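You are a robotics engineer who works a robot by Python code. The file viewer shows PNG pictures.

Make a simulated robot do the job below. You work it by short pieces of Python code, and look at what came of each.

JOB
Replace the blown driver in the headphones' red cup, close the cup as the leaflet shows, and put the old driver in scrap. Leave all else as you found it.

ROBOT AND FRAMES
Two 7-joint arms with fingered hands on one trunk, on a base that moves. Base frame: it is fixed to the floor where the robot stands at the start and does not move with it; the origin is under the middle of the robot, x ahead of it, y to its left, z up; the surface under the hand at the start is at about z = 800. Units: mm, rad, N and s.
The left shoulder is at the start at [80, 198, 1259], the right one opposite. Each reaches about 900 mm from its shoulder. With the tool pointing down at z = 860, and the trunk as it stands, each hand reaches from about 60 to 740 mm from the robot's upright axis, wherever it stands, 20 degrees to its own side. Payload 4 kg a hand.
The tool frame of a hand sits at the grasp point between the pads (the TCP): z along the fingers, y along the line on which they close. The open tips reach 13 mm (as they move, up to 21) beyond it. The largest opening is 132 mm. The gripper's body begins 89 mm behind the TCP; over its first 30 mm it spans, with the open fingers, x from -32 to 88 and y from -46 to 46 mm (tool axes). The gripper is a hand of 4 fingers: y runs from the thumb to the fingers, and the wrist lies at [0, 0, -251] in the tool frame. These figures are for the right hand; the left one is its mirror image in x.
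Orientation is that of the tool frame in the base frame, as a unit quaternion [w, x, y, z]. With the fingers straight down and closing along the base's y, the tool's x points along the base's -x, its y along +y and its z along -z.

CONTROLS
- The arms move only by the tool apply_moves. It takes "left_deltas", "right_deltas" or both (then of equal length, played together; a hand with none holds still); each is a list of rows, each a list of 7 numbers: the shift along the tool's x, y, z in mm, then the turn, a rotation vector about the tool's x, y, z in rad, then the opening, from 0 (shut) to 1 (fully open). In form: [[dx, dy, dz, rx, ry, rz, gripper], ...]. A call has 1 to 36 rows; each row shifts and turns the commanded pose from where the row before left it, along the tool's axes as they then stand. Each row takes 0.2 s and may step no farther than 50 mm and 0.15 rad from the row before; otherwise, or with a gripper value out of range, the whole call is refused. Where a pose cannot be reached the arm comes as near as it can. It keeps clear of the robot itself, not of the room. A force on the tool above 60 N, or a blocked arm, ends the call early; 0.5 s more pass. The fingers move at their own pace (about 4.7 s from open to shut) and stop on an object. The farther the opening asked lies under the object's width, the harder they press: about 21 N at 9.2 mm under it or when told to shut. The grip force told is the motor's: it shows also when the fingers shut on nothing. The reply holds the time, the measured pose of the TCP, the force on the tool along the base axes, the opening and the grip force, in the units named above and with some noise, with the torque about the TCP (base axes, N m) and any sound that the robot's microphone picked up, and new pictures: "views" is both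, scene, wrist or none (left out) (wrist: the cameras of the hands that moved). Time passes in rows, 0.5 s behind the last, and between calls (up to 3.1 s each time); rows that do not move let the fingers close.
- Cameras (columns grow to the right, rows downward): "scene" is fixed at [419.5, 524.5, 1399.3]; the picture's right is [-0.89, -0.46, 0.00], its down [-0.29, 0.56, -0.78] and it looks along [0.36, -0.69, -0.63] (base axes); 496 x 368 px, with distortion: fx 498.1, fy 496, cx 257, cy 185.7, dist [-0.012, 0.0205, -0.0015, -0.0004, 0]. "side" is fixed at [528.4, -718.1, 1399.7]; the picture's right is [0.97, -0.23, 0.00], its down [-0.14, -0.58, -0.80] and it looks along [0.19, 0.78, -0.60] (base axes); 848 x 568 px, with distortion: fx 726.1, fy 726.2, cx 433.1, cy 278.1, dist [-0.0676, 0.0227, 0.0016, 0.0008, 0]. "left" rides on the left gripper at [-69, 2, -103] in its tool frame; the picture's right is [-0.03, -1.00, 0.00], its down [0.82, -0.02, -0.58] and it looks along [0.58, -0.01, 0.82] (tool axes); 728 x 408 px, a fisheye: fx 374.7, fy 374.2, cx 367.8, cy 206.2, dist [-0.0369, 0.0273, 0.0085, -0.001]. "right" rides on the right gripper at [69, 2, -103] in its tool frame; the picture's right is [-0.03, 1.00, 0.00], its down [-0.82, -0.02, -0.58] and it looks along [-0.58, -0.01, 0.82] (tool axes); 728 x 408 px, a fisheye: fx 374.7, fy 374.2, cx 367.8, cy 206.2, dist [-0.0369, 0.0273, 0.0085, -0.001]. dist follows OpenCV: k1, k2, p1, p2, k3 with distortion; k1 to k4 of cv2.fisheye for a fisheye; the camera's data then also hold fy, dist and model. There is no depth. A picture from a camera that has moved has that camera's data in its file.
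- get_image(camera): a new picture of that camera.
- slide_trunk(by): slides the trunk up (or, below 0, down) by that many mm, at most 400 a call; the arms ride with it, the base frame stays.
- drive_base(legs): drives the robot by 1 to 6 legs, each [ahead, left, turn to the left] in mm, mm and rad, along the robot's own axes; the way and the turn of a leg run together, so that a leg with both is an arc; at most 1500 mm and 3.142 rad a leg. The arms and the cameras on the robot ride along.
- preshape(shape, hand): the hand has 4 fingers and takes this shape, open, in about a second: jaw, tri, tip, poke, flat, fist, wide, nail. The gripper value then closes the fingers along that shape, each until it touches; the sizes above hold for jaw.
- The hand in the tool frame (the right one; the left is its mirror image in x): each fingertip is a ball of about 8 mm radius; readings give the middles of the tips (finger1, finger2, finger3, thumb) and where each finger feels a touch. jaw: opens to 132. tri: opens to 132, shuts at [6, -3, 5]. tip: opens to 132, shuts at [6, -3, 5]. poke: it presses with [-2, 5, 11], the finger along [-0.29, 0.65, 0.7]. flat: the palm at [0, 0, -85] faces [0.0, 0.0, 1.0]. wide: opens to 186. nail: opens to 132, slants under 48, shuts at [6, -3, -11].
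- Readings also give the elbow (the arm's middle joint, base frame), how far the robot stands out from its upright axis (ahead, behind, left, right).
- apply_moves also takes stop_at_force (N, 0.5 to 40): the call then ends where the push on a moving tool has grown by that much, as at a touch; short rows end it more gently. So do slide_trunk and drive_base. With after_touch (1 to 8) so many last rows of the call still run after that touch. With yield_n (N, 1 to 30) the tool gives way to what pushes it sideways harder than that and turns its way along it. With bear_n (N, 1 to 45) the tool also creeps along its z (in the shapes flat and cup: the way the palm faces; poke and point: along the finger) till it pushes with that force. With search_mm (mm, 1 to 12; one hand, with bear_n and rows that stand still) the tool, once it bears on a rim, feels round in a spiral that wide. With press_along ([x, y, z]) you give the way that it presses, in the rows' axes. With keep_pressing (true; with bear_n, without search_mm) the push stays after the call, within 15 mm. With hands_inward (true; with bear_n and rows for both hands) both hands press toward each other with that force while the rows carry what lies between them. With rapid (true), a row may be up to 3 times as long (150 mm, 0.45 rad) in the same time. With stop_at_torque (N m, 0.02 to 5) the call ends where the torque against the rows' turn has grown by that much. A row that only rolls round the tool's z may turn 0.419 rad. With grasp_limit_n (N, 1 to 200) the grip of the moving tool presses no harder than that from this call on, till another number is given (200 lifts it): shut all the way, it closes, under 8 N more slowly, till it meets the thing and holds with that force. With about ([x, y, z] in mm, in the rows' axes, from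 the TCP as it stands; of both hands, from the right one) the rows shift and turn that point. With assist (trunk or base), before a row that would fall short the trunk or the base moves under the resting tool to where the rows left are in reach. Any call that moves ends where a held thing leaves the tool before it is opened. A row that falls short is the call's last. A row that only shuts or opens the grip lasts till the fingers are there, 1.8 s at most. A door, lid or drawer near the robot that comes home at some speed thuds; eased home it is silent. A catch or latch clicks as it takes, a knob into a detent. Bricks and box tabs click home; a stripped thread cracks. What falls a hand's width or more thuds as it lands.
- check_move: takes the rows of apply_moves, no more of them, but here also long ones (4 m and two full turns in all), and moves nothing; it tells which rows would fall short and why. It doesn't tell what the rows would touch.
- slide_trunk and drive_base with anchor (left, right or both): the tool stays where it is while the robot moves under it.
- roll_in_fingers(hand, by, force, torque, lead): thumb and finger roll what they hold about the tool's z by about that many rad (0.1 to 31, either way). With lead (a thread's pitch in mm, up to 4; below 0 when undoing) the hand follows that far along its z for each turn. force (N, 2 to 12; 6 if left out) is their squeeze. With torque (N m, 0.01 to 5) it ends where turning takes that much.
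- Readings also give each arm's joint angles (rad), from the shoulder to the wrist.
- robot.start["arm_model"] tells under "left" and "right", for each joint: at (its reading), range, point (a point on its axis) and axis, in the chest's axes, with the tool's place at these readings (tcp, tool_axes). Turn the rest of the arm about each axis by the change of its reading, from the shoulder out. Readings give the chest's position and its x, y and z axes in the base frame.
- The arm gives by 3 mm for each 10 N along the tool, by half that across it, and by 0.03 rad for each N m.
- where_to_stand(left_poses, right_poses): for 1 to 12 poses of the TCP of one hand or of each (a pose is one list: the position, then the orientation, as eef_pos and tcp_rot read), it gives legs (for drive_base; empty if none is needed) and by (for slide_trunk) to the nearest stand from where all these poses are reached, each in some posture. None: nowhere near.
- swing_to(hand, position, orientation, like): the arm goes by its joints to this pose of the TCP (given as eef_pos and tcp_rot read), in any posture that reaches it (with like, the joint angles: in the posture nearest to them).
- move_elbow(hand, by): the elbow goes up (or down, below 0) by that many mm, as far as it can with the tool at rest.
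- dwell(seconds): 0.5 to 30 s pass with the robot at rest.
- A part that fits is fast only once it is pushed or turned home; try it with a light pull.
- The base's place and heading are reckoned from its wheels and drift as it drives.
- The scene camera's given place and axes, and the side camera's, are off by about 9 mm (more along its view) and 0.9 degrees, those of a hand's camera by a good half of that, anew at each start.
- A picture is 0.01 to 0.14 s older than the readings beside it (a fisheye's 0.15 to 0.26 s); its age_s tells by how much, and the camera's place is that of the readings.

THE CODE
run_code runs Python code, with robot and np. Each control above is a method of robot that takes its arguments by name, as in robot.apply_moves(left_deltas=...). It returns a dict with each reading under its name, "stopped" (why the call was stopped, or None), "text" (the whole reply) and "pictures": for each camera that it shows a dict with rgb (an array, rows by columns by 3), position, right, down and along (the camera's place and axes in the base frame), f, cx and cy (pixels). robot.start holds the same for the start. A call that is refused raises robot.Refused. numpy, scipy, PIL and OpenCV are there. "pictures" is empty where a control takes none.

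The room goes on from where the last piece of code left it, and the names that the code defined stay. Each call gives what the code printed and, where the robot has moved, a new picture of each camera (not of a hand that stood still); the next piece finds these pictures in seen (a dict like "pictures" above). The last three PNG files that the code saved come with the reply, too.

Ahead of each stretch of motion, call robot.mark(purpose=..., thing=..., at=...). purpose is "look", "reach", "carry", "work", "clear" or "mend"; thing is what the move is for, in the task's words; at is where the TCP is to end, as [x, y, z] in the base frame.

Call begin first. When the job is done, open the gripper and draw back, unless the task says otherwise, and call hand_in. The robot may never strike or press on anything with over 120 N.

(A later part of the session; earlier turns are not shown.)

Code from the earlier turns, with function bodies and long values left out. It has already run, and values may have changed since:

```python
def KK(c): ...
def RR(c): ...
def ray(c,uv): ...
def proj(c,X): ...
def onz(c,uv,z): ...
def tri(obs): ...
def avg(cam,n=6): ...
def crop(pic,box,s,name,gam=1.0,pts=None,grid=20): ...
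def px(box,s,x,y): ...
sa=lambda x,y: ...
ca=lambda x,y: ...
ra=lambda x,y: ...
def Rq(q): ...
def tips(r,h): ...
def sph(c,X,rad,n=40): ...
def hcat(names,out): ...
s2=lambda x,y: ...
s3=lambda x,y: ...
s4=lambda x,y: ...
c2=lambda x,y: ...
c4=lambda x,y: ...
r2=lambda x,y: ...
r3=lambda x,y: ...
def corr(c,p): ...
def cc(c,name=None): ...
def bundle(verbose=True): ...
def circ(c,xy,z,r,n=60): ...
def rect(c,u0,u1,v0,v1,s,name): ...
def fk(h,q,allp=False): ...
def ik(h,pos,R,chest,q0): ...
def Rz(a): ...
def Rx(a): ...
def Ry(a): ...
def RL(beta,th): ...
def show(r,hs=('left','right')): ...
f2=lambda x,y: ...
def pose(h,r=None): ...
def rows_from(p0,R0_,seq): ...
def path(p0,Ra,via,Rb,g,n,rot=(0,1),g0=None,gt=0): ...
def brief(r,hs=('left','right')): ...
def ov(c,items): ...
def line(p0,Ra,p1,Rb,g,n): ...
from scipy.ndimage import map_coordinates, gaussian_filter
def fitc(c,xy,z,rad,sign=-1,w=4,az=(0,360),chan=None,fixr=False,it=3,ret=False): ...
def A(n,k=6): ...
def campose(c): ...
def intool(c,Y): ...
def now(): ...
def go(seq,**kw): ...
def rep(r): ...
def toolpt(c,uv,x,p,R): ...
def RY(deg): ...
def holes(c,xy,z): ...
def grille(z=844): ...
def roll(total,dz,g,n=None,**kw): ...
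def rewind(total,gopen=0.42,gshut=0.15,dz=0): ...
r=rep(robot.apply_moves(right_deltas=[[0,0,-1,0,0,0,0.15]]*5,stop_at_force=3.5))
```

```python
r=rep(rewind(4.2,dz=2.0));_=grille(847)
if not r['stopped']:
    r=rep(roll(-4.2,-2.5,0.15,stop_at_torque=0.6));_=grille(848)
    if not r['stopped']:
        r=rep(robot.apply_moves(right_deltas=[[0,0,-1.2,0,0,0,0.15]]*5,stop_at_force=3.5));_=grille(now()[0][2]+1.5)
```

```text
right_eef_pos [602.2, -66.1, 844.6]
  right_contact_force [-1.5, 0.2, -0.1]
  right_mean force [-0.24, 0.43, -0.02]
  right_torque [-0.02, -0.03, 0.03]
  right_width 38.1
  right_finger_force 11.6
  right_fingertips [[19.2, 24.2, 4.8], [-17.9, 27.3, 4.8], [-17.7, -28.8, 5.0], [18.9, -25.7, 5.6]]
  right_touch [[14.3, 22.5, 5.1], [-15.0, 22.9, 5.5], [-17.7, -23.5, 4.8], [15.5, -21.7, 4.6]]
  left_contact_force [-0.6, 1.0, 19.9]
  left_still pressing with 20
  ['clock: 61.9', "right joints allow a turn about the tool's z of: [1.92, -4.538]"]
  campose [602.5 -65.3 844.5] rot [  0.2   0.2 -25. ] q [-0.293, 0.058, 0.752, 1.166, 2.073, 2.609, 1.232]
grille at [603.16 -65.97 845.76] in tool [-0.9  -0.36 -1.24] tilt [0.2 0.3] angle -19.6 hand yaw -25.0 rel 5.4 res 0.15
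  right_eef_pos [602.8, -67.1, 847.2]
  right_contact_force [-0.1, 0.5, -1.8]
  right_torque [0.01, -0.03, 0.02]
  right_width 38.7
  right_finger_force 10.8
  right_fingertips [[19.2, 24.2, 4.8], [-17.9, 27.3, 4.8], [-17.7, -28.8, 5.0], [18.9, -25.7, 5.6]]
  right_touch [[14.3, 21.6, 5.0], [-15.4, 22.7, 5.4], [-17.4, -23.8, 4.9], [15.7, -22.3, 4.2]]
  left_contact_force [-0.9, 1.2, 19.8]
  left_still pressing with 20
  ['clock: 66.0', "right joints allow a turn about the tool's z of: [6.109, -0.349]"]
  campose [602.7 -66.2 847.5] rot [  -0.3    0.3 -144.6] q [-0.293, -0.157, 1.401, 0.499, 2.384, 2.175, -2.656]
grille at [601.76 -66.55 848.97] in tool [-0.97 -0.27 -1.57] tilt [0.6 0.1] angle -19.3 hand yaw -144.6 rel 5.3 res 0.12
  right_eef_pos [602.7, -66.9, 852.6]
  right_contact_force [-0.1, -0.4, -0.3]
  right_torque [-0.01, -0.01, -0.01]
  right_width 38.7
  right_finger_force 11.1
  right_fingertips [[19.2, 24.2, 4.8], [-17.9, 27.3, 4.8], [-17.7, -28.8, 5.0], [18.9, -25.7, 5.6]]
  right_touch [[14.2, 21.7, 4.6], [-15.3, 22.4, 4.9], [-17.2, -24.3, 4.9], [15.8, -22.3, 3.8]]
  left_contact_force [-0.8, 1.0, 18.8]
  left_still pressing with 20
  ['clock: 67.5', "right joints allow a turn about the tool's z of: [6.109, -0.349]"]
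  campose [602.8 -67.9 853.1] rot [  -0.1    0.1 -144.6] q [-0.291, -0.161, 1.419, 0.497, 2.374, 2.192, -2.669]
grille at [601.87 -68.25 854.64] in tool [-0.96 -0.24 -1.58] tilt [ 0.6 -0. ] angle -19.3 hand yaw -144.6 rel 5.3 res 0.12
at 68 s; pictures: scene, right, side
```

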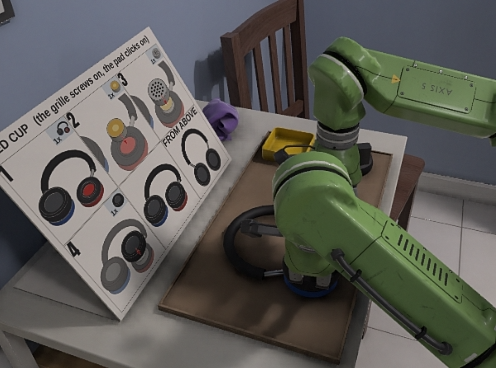

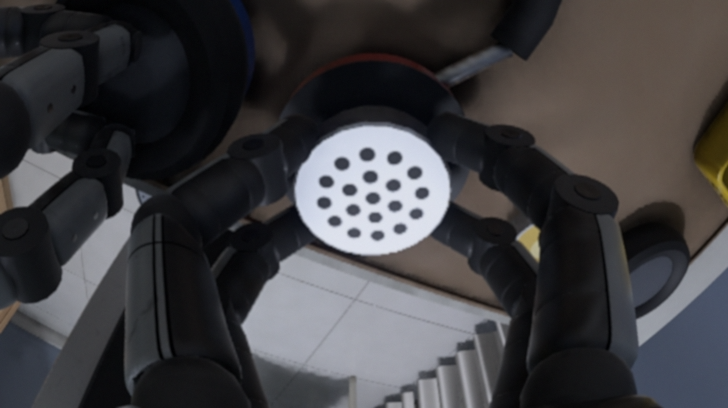

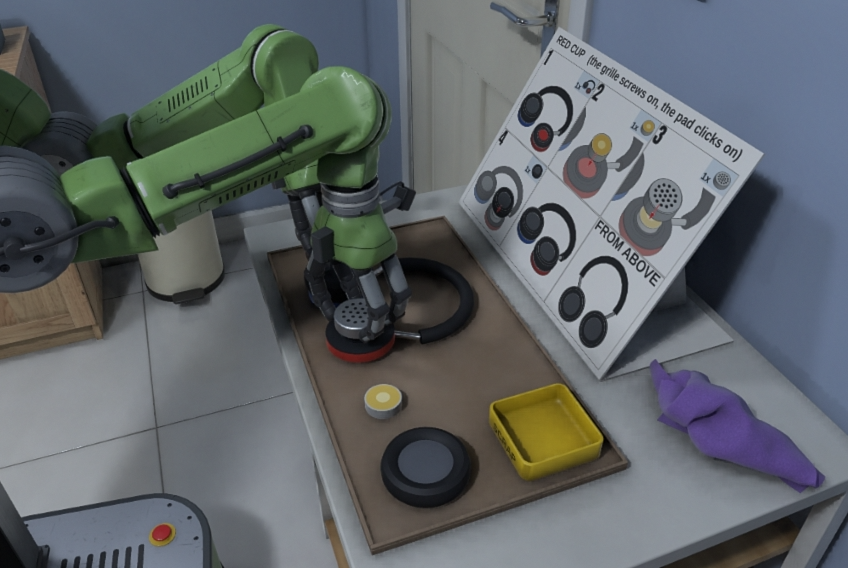

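```python
p,R=now();GSPOT=np.array([690,-152,823.5])
robot.mark(purpose='carry',thing='grille (set aside on the mat)',at=GSPOT.tolist())
up=np.array([602.7,-67.3,866])
seq=line(p,R,up,R,0.15,4)+path(up,R,[up+[0,0,18],GSPOT+[0,0,62],GSPOT+[0,0,7]],RY(188),0.15,11)
r=rep(go(seq));_=grille(now()[0][2]+1.5)
```

```text
right_eef_pos [689.1, -152.5, 830.4]
  right_contact_force [-0.6, -0.3, -0.6]
  right_torque [-0.02, -0.03, 0.01]
  right_width 39.1
  right_finger_force 10.9
  right_fingertips [[18.6, 26.1, 5.0], [-17.8, 27.5, 5.1], [-17.7, -28.8, 5.0], [18.1, -25.9, 5.1]]
  right_touch [[14.3, 22.0, 5.0], [-15.2, 24.0, 5.3], [-16.6, -24.3, 4.9], [14.2, -21.1, 3.9]]
  left_contact_force [-0.2, 0.5, 19.7]
  left_still pressing with 20
  ['clock: 73.2', "right joints allow a turn about the tool's z of: [5.585, -0.698]"]
  campose [ 689.7 -152.8  830.1] rot [  -0.4    0.  -172. ] q [-0.087, 0.257, 1.005, 0.41, 2.447, 2.063, -2.321]
grille at [ 688.69 -152.85  831.86] in tool [-1.02 -0.1  -1.61] tilt [0.3 0.2] angle 13.6 hand yaw -171.9 rel 5.6 res 0.12
at 73 s; pictures: scene, right, side
```

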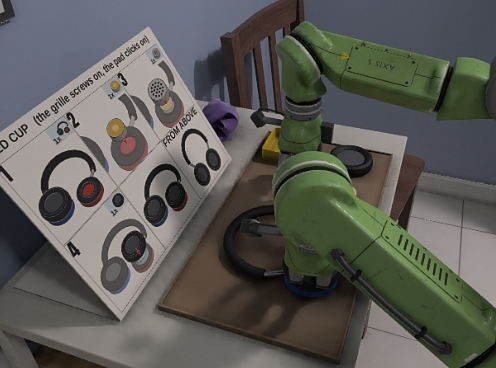

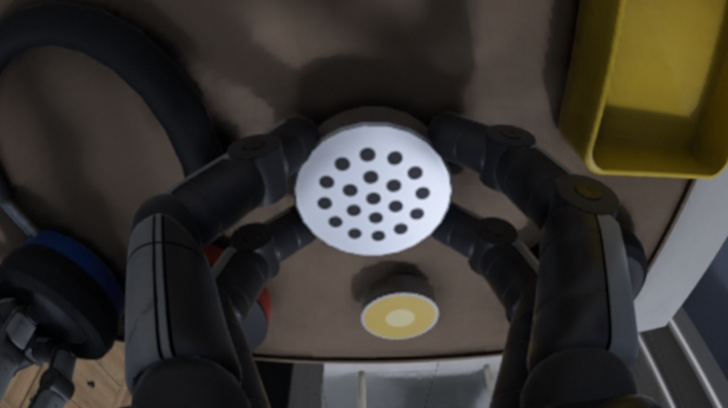

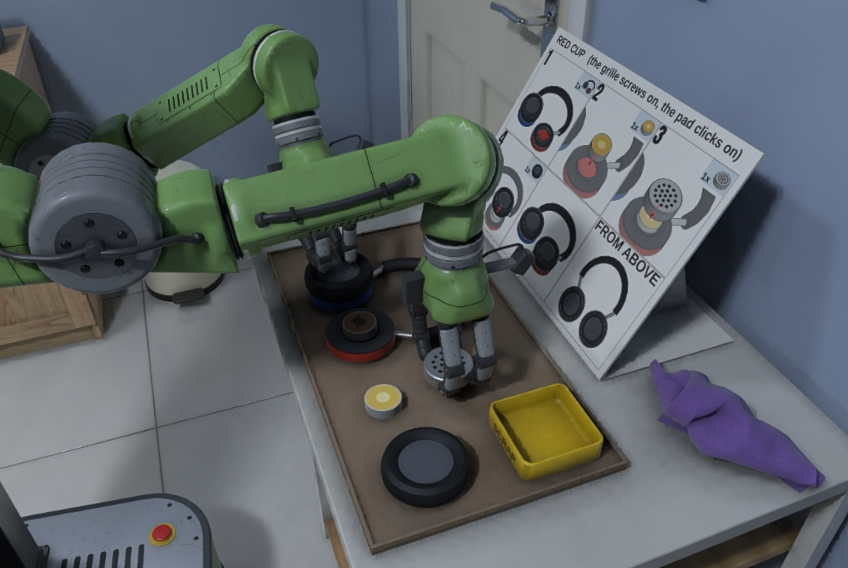

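```python
r=rep(robot.apply_moves(right_deltas=[[0,0,2,0,0,0,0.15]]*6,stop_at_force=2.5));_,gx,_=grille(now()[0][2]+1.5)
GDOWN=now()
S7=A('side');L7=A('left')
CUP=np.array([601.5,-67.5])
it=[(CUP,837,20),(CUP,827,20),(CUP,827,41)]
crop(S7,(315,295,405,375),12,'a.png',0.5,ov(S7,it));crop(L7,(420,50,600,190),6,'b.png',0.5,ov(L7,it))
```

```text
right_eef_pos [689.8, -151.6, 821.3]
  right_contact_force [0.1, -0.6, 0.5]
  right_torque [-0.07, -0.04, 0.02]
  right_width 38.4
  right_finger_force 12.8
  right_fingertips [[18.5, 25.3, 5.4], [-17.7, 27.3, 5.2], [-17.7, -28.8, 5.0], [18.5, -25.7, 5.3]]
  right_touch [[14.4, 22.2, 5.4], [-15.4, 24.3, 5.3], [-16.5, -23.7, 5.3], [14.2, -20.3, 4.0]]
  left_contact_force [0.3, 0.8, 19.5]
  left_still pressing with 20
  ['clock: 77.1', "right joints allow a turn about the tool's z of: [5.411, -0.698]", "stopped in row 6 (right hand): the force on the tool changed by as much as was asked; the commanded pose now lies on the row's line, as far along as the tool got"]
  campose [ 689.3 -151.9  823.4] rot [  -0.1    0.2 -171.8] q [-0.089, 0.258, 0.981, 0.415, 2.461, 2.039, -2.307]
grille at [ 688.28 -151.95  824.97] in tool [-0.98 -0.14 -1.57] tilt [0.3 0.3] angle 13.7 hand yaw -171.8 rel 5.5 res 0.12
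at 78 s; pictures: scene, right, side, a.png, b.png
```

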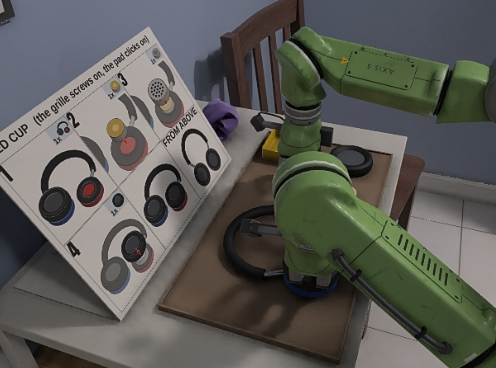

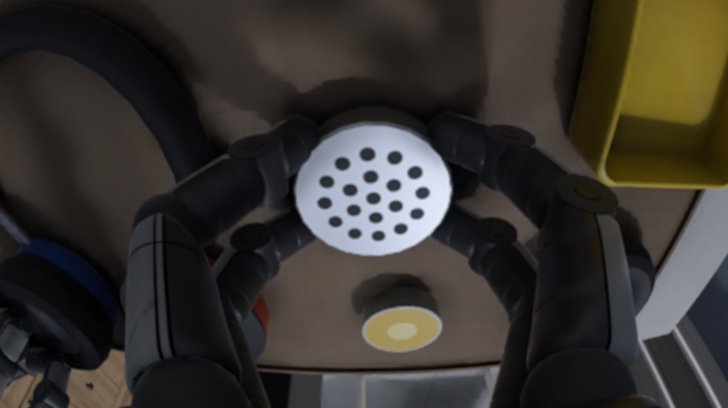

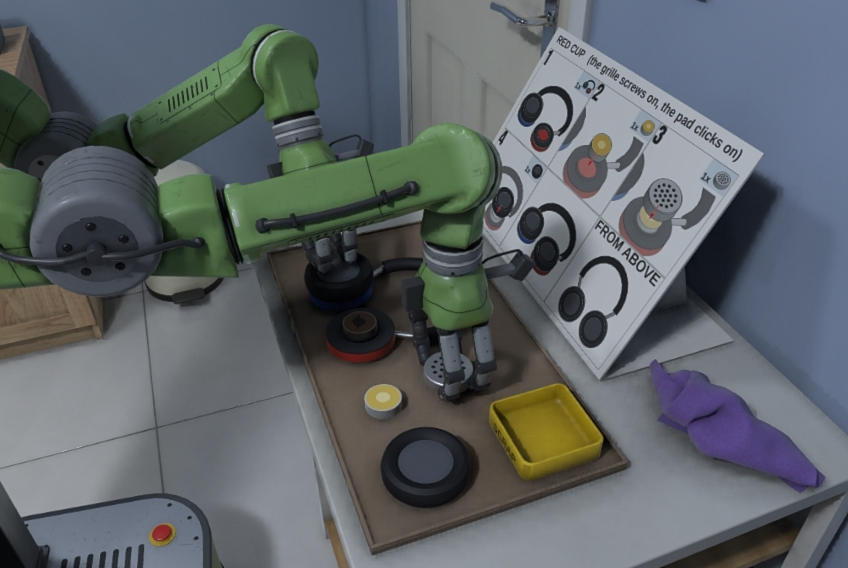

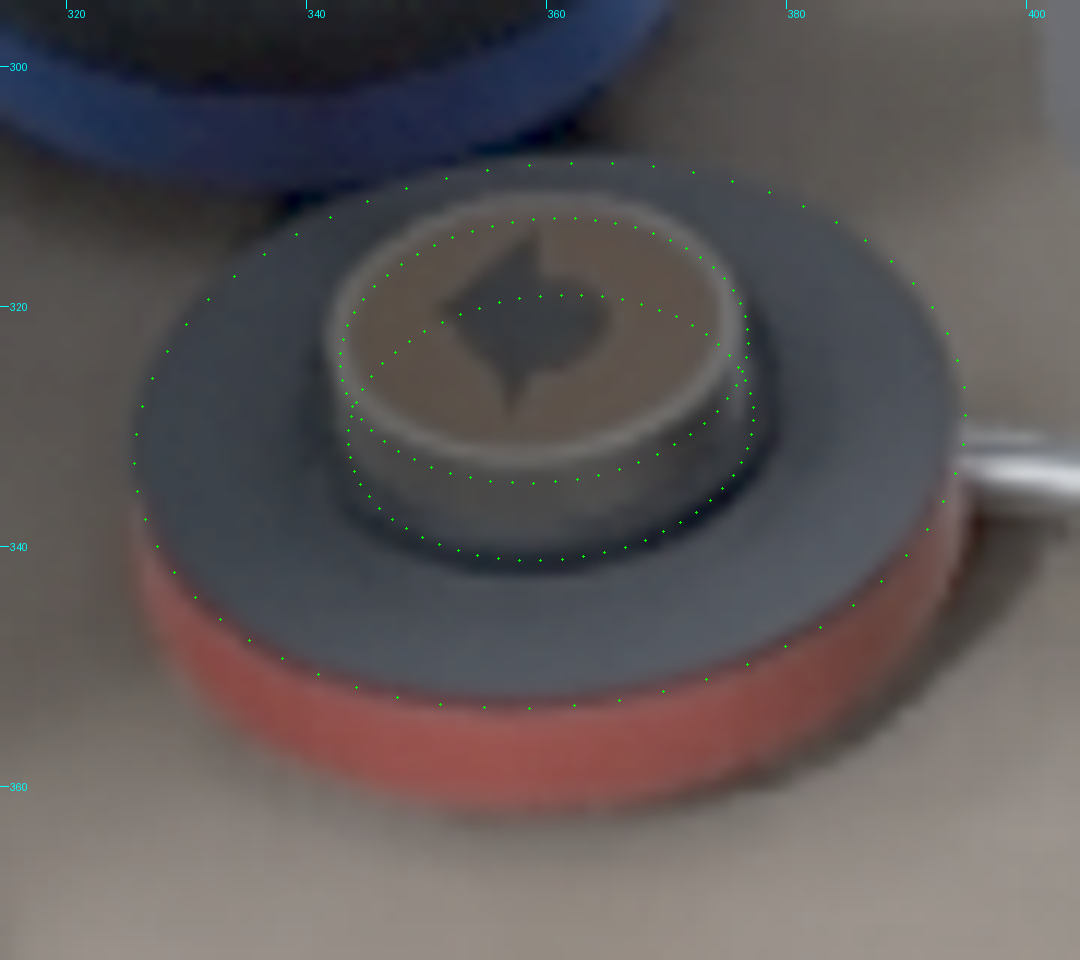

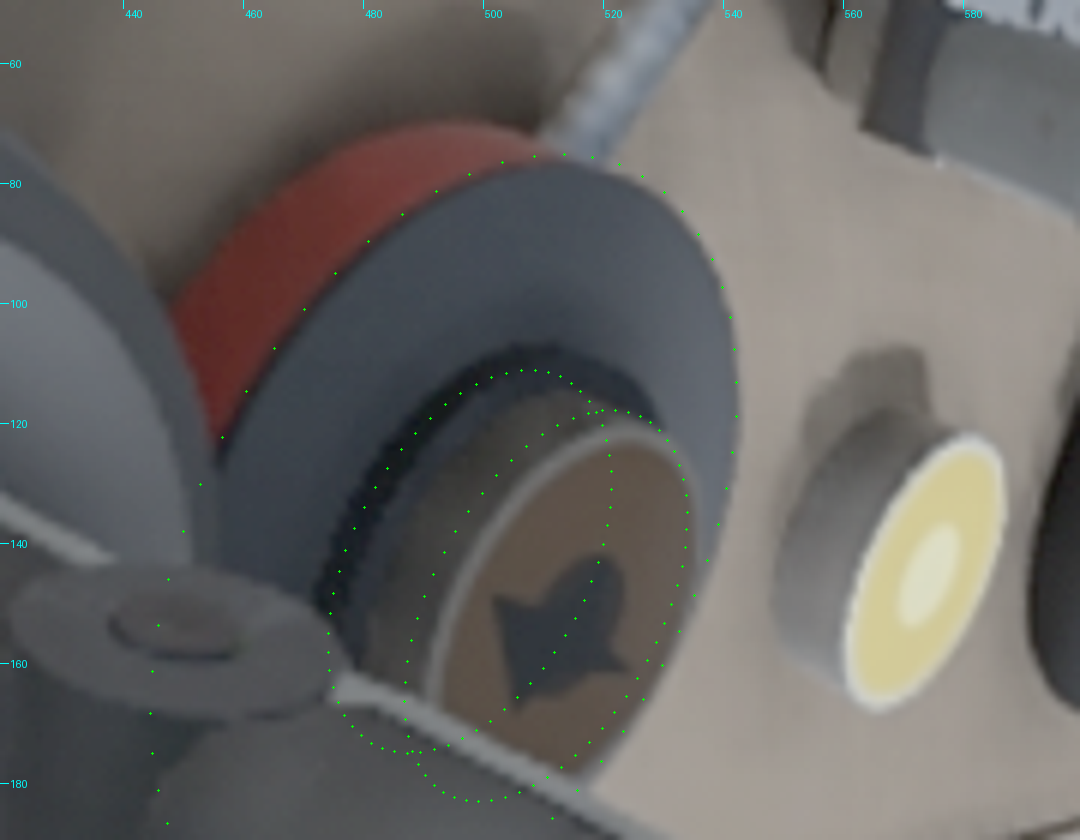

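```python
p,R=now();H=np.r_[CUP,856]
robot.mark(purpose='reach',thing='blown driver',at=[*CUP,840])
up=p+[0,0,14]
seq=[(p,R,0.41)]+line(p,R,up,R,0.41,2)+path(up,R,[up+[0,0,32],H+[0,0,22],H],RY(188),0.31,10,g0=0.41,gt=0.2)
r=rep(go(seq))
R10=A('right');S8=A('side')
brown=[1,0,-1]
for z in (838,839.5,841): print(z,fitc(R10,CUP,z,18.3,chan=brown,w=3),fitc(S7,CUP,z,18.3,chan=brown,w=3))
crop(R10,(250,50,500,280),4.5,'a.png',0.5,ov(R10,[(CUP,839.5,20),(CUP,830,22.5),(CUP,827,41)]))
```

```text
right_eef_pos [602.7, -66.4, 855.4]
  right_contact_force [0.2, 0.0, 0.2]
  right_torque [-0.01, 0.0, 0.02]
  right_width 41.0
  right_finger_force 0.0
  right_fingertips [[18.4, 28.9, 4.7], [-18.2, 27.8, 5.2], [-18.1, -29.2, 5.8], [18.5, -27.8, 4.5]]
  left_contact_force [-0.3, 0.0, 19.7]
  left_still pressing with 20
  ['clock: 83.5', "right joints allow a turn about the tool's z of: [5.585, -0.873]"]
  campose [601.6 -67.  854.8] rot [   0.1    0.  -172.3] q [-0.295, -0.15, 1.342, 0.607, 2.328, 2.255, -2.224]
838 (array([600.81, -68.29,  18.47]), 0.11) (array([600.84, -64.67,  18.66]), 0.22)
839.5 (array([601.66, -68.13,  18.24]), 0.1) (array([600.66, -66.44,  18.61]), 0.21)
841 (array([602.51, -67.99,  18.01]), 0.11) (array([600.48, -68.22,  18.55]), 0.2)
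at 84 s; pictures: scene, right, side, a.png
```

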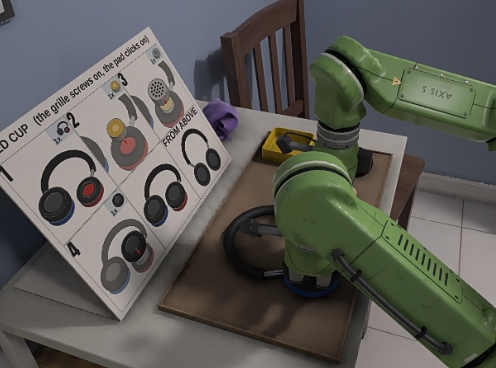

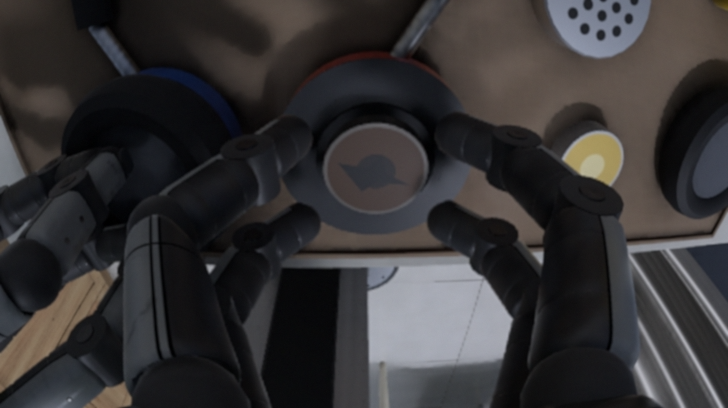

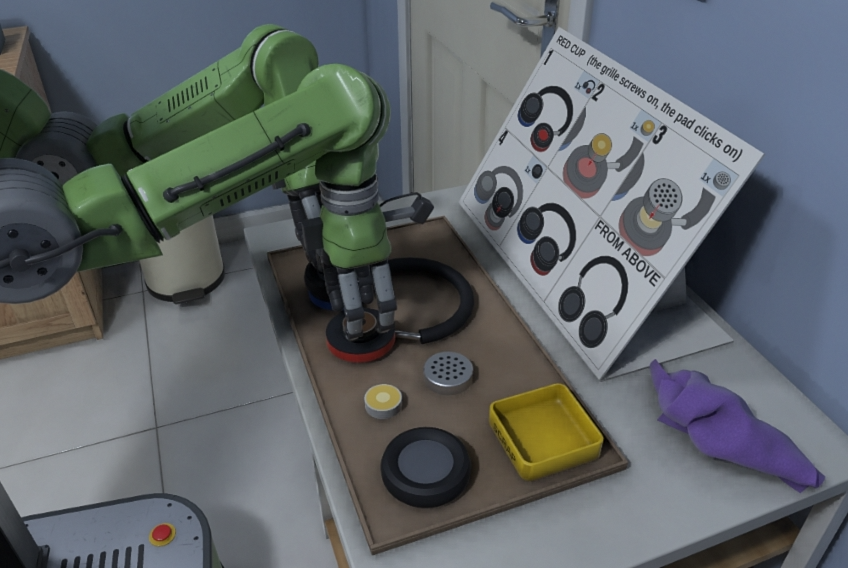

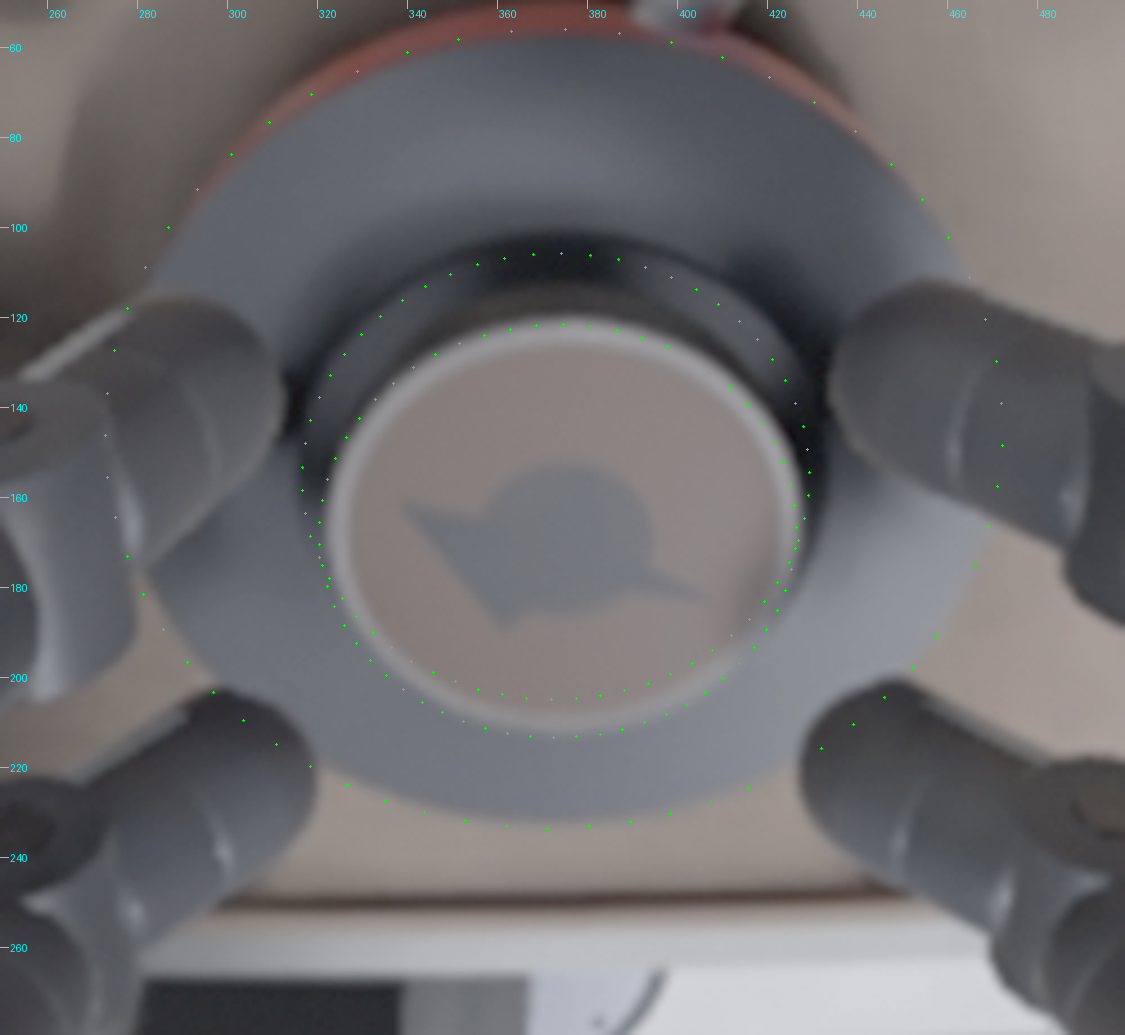

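```python
p,R=now();G=np.array([601.6,-67.9,835.])
seq=line(p,R,G+[0,0,8],R,0.31,3)+line(G+[0,0,8],R,G,R,0.31,5)
rows=rows_from(p,R,seq)+[[0,0,-1.0,0,0,0,0.31]]
r=rep(robot.apply_moves(right_deltas=rows,stop_at_force=2.5,after_touch=1))
```

```text
right_eef_pos [602.4, -67.7, 844.3]
  right_contact_force [0.3, 0.1, 0.3]
  right_torque [0.0, 0.0, 0.02]
  right_width 41.6
  right_finger_force 0.1
  right_fingertips [[18.4, 28.9, 4.7], [-18.2, 27.8, 5.2], [-18.5, -28.0, 5.2], [18.5, -27.8, 4.5]]
  left_contact_force [0.0, 0.4, 19.5]
  left_still pressing with 20
  ['clock: 88.1', "right joints allow a turn about the tool's z of: [5.585, -0.873]", 'a touch in row 5; it went on from row 9']
  campose [602.4 -66.7 844.7] rot [   0.2    0.  -172.3] q [-0.293, -0.147, 1.311, 0.616, 2.349, 2.225, -2.206]
at 88 s; pictures: scene, right, side
```

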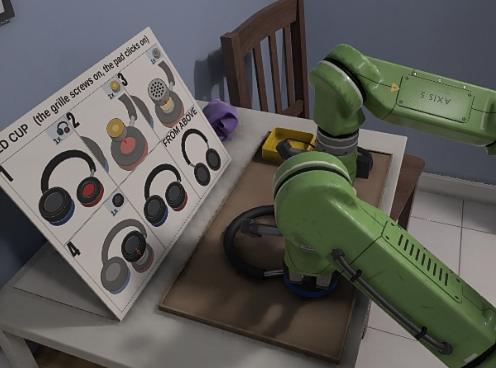

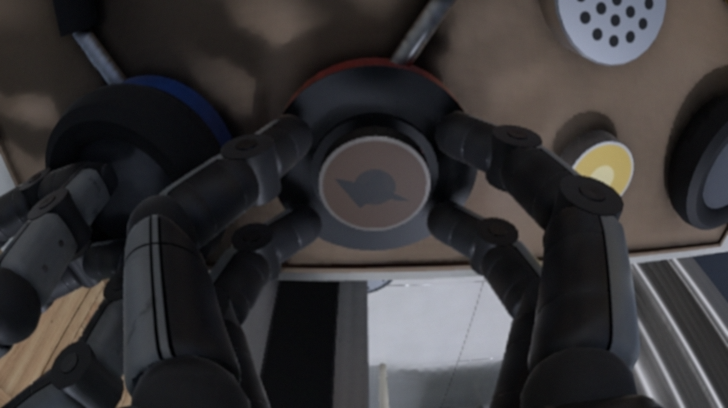

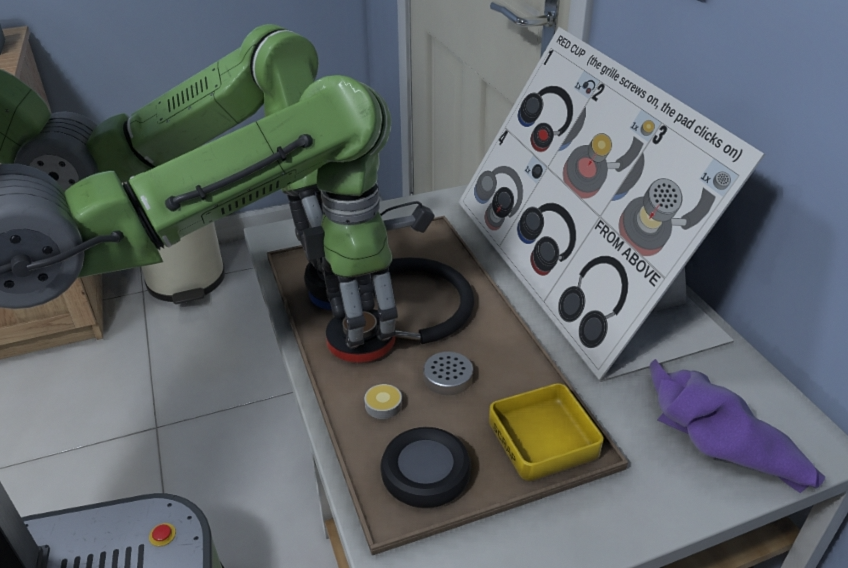

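```python
r=rep(robot.apply_moves(right_deltas=[[0,0,1.2,0,0,0,0.31],[0,0,0.8,0,0,0,0.31],[0,0,0,0,0,0,0.31]]+[[0,0,0,0,0,0,0.0]]*3,bear_n=2.5,grasp_limit_n=8))
R11=A('right');f=fitc(R11,CUP,839.5,18.3,chan=brown,w=3);print(f,intool(R11,np.r_[f[0][:2],839.5]))
```

```text
right_eef_pos [602.0, -67.3, 843.9]
  right_contact_force [-0.8, 0.5, 2.7]
  right_mean force [-0.62, 0.68, 3.11]
  right_torque [-0.04, 0.0, 0.06]
  right_width 21.0
  right_finger_force 8.1
  right_fingertips [[17.3, 19.8, 4.0], [-18.6, 21.6, 4.9], [-18.4, -19.4, 4.5], [19.6, -15.0, 5.3]]
  right_touch [[14.0, 19.6, 12.0], [-14.0, 19.3, 13.2], [-14.4, -18.8, 13.0], [15.7, -13.9, 10.1]]
  left_contact_force [0.8, 0.8, 18.3]
  left_still pressing with 20
  ['clock: 92.9', "right joints allow a turn about the tool's z of: [5.585, -0.873]"]
  campose [602.  -66.4 844.2] rot [   0.3    0.1 -172.2] q [-0.293, -0.148, 1.309, 0.62, 2.351, 2.222, -2.204]
(array([601.01, -68.45,  18.35]), 0.19) [-1.28  1.95  4.68]
at 93 s; pictures: scene, right, side
```

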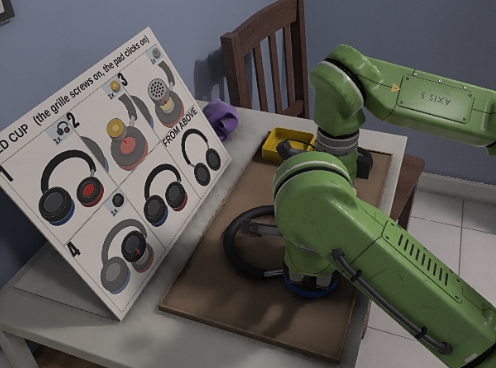

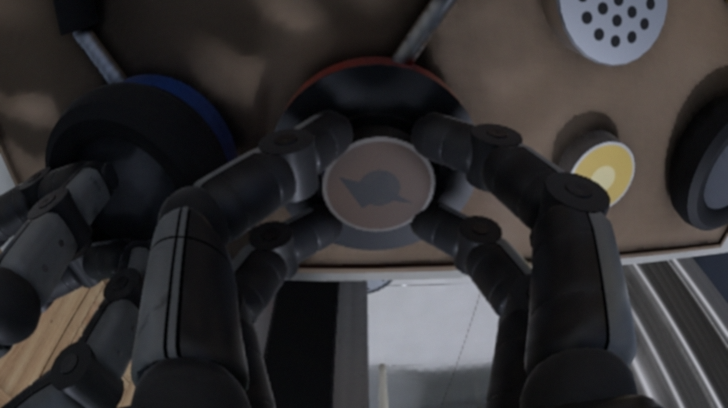

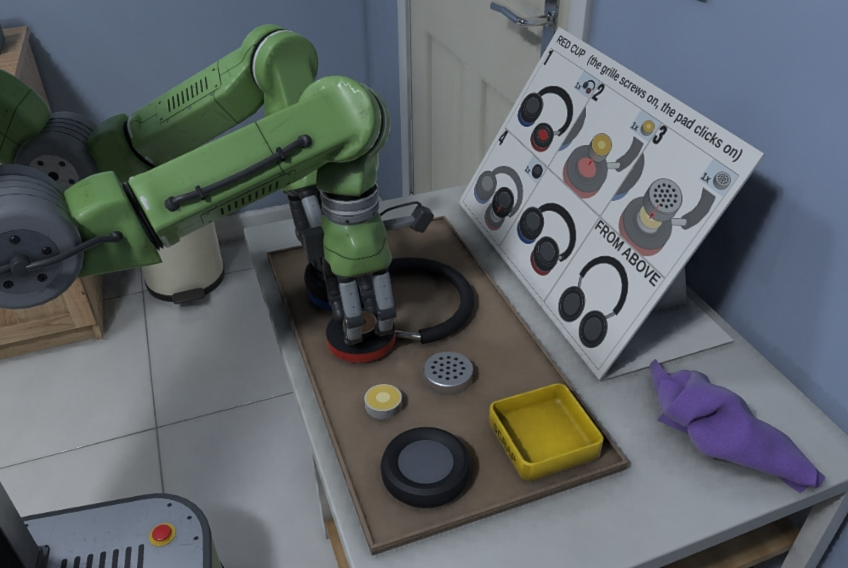

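```python
robot.mark(purpose='carry',thing='blown driver (to scrap)',at=[759,-263,826])
r=rep(robot.apply_moves(right_deltas=[[0,0,-0.7,0,0,0,0.0]]*3+[[0,0,-2,0,0,0,0.0]]*3))
def drv(c,z0,chan,rad):
    p,R=campose(c);z=z0
    for i in range(3):
        f=fitc(c,p[:2] if i==0 else f[0][:2],z,rad,chan=chan,w=3.5)
        h=cc(c)['position'];k=rad/f[0][2];Y=h+(np.r_[f[0][:2],z]-h)*k;z=Y[2];f[0][:2]=Y[:2]
    print('driver at',Y.round(2),'in tool',intool(c,Y),f[1]);return Y
drv(R11,839.5,brown,18.3);R12=A('right');drv(R12,842,brown,18.3)
crop(R12,(250,50,500,280),4.5,'a.png',0.5);L8=A('left');crop(L8,(420,50,640,210),5,'b.png',0.5)
```

```text
right_eef_pos [601.7, -68.4, 849.5]
  right_contact_force [-0.1, 1.6, -3.4]
  right_torque [-0.07, -0.02, 0.1]
  right_width 20.7
  right_finger_force 8.4
  right_fingertips [[17.3, 19.8, 4.0], [-18.1, 21.3, 6.5], [-18.4, -20.7, 3.0], [19.6, -15.0, 5.3]]
  right_touch [[14.3, 17.8, 12.6], [-13.5, 20.1, 13.5], [-14.5, -19.2, 12.8], [15.2, -14.5, 11.5]]
  left_contact_force [-1.0, 1.4, 20.1]
  left_still pressing with 20
  ['clock: 94.6', "right joints allow a turn about the tool's z of: [5.585, -0.873]"]
  campose [601.  -66.9 849.7] rot [   0.2   -0.3 -172.3] q [-0.295, -0.152, 1.328, 0.614, 2.337, 2.243, -2.217]
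driver at [601.2  -68.41 839.8 ] in tool [-1.08  1.93  4.37] 0.19
driver at [600.21 -68.41 845.03] in tool [-1.13  1.38  4.65] 0.13
at 95 s; pictures: scene, right, side, a.png, b.png
```

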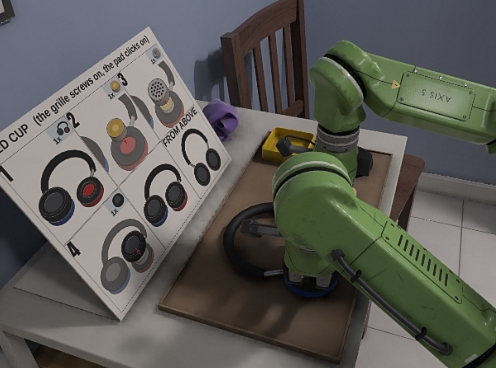

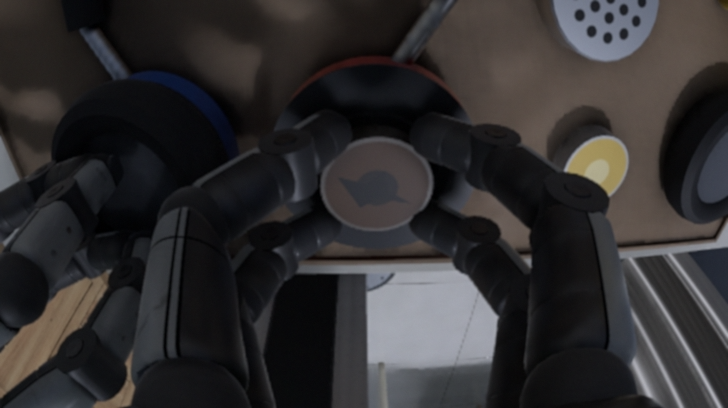

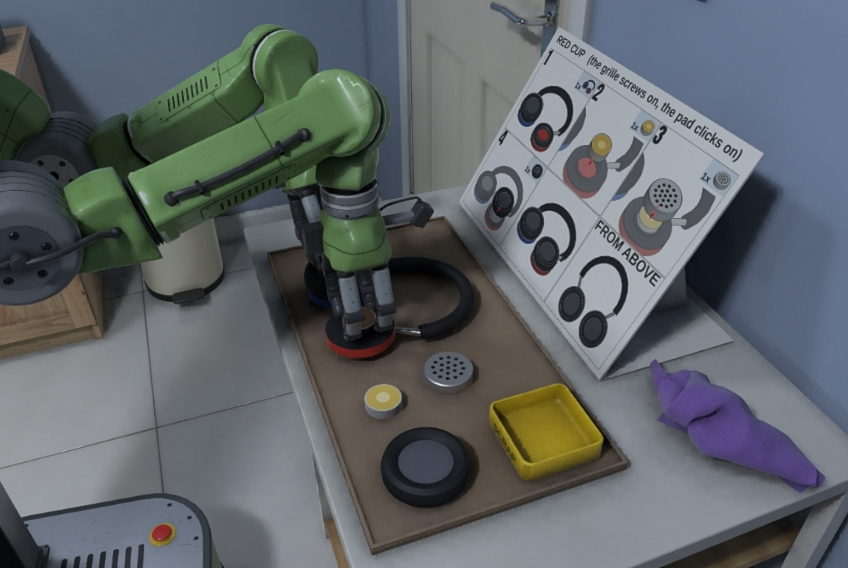

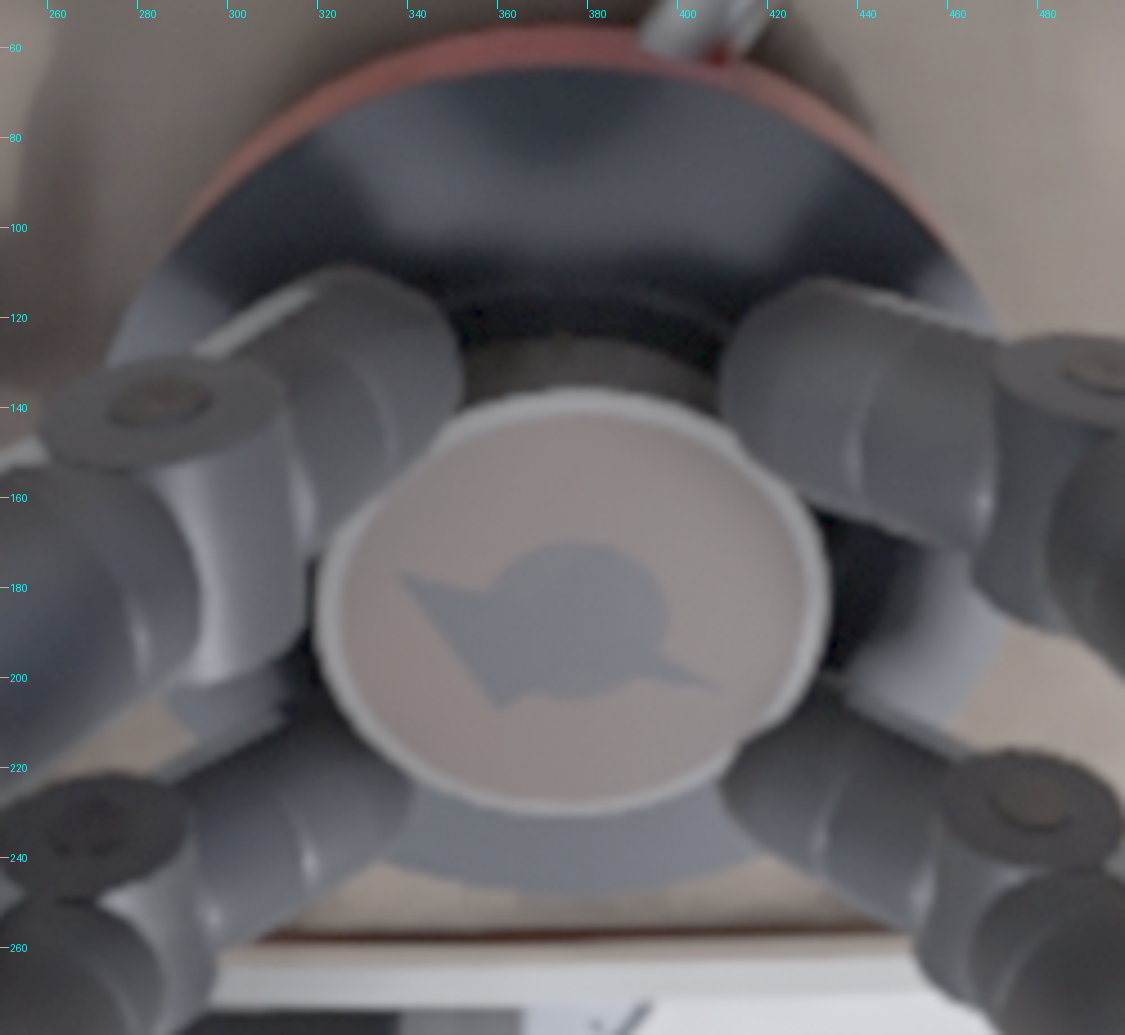

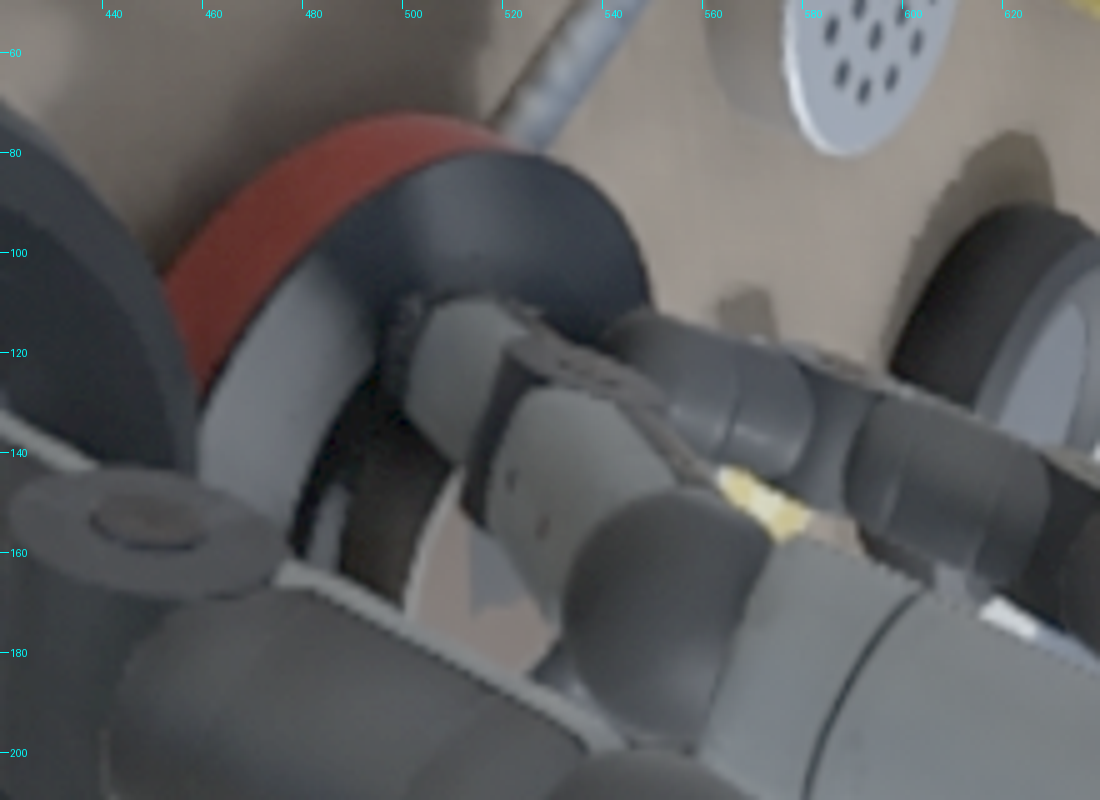

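```python
# local fit of the cup profile in the three earlier views
print('L7 top',fitc(L7,CUP,839.7,18.3,chan=brown,w=4,az=(-100,120)))
f=fitc(L7,CUP,839.7,18.3,chan=brown,w=4,az=(-100,120),fixr=True);cl=f[0][:2];print(f)
k=cc(L7);g=gaussian_filter(L7['rgb'].astype(float).mean(2),.5)
for az in (30,50,70):
    e=np.array([np.cos(np.radians(az)),np.sin(np.radians(az))])
    zs=np.arange(824,846,1.)
    u=proj(k,np.array([[*(cl+23.5*e),z] for z in zs]));print(az,dict(zip(zs.astype(int),map_coordinates(g,[u[:,1],u[:,0]],order=1).round().astype(int))))
it=lambda c:[(c,839.7,20),(c,829,23.5),(c,832,23.5),(c,829,41)]
crop(L7,(440,60,560,190),8,'a.png',0.45,ov(L7,it(cl)))
crop(R10,(300,85,450,225),7,'b.png',0.45,ov(R10,it([601.75,-68.1])))
crop(S7,(325,300,400,360),13,'c.png',0.45,ov(S7,it([600.64,-66.65])))
```

```text
L7 top (array([601.36, -67.57,  18.05]), 0.21)
(array([601.11, -67.77,  18.3 ]), 0.2)
30 {824: 18, 825: 17, 826: 16, 827: 14, 828: 8, 829: 5, 830: 5, 831: 6, 832: 8, 833: 9, 834: 9, 835: 9, 836: 12, 837: 16, 838: 17, 839: 17, 840: 20, 841: 21, 842: 21, 843: 28, 844: 38, 845: 45}
50 {824: 15, 825: 14, 826: 14, 827: 12, 828: 6, 829: 3, 830: 3, 831: 5, 832: 11, 833: 13, 834: 12, 835: 11, 836: 12, 837: 13, 838: 15, 839: 17, 840: 18, 841: 21, 842: 34, 843: 47, 844: 37, 845: 28}
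70 {824: 16, 825: 14, 826: 14, 827: 11, 828: 5, 829: 3, 830: 4, 831: 4, 832: 9, 833: 11, 834: 12, 835: 14, 836: 14, 837: 15, 838: 17, 839: 18, 840: 19, 841: 23, 842: 40, 843: 39, 844: 28, 845: 26}
at 95 s; pictures: a.png, b.png, c.png
```

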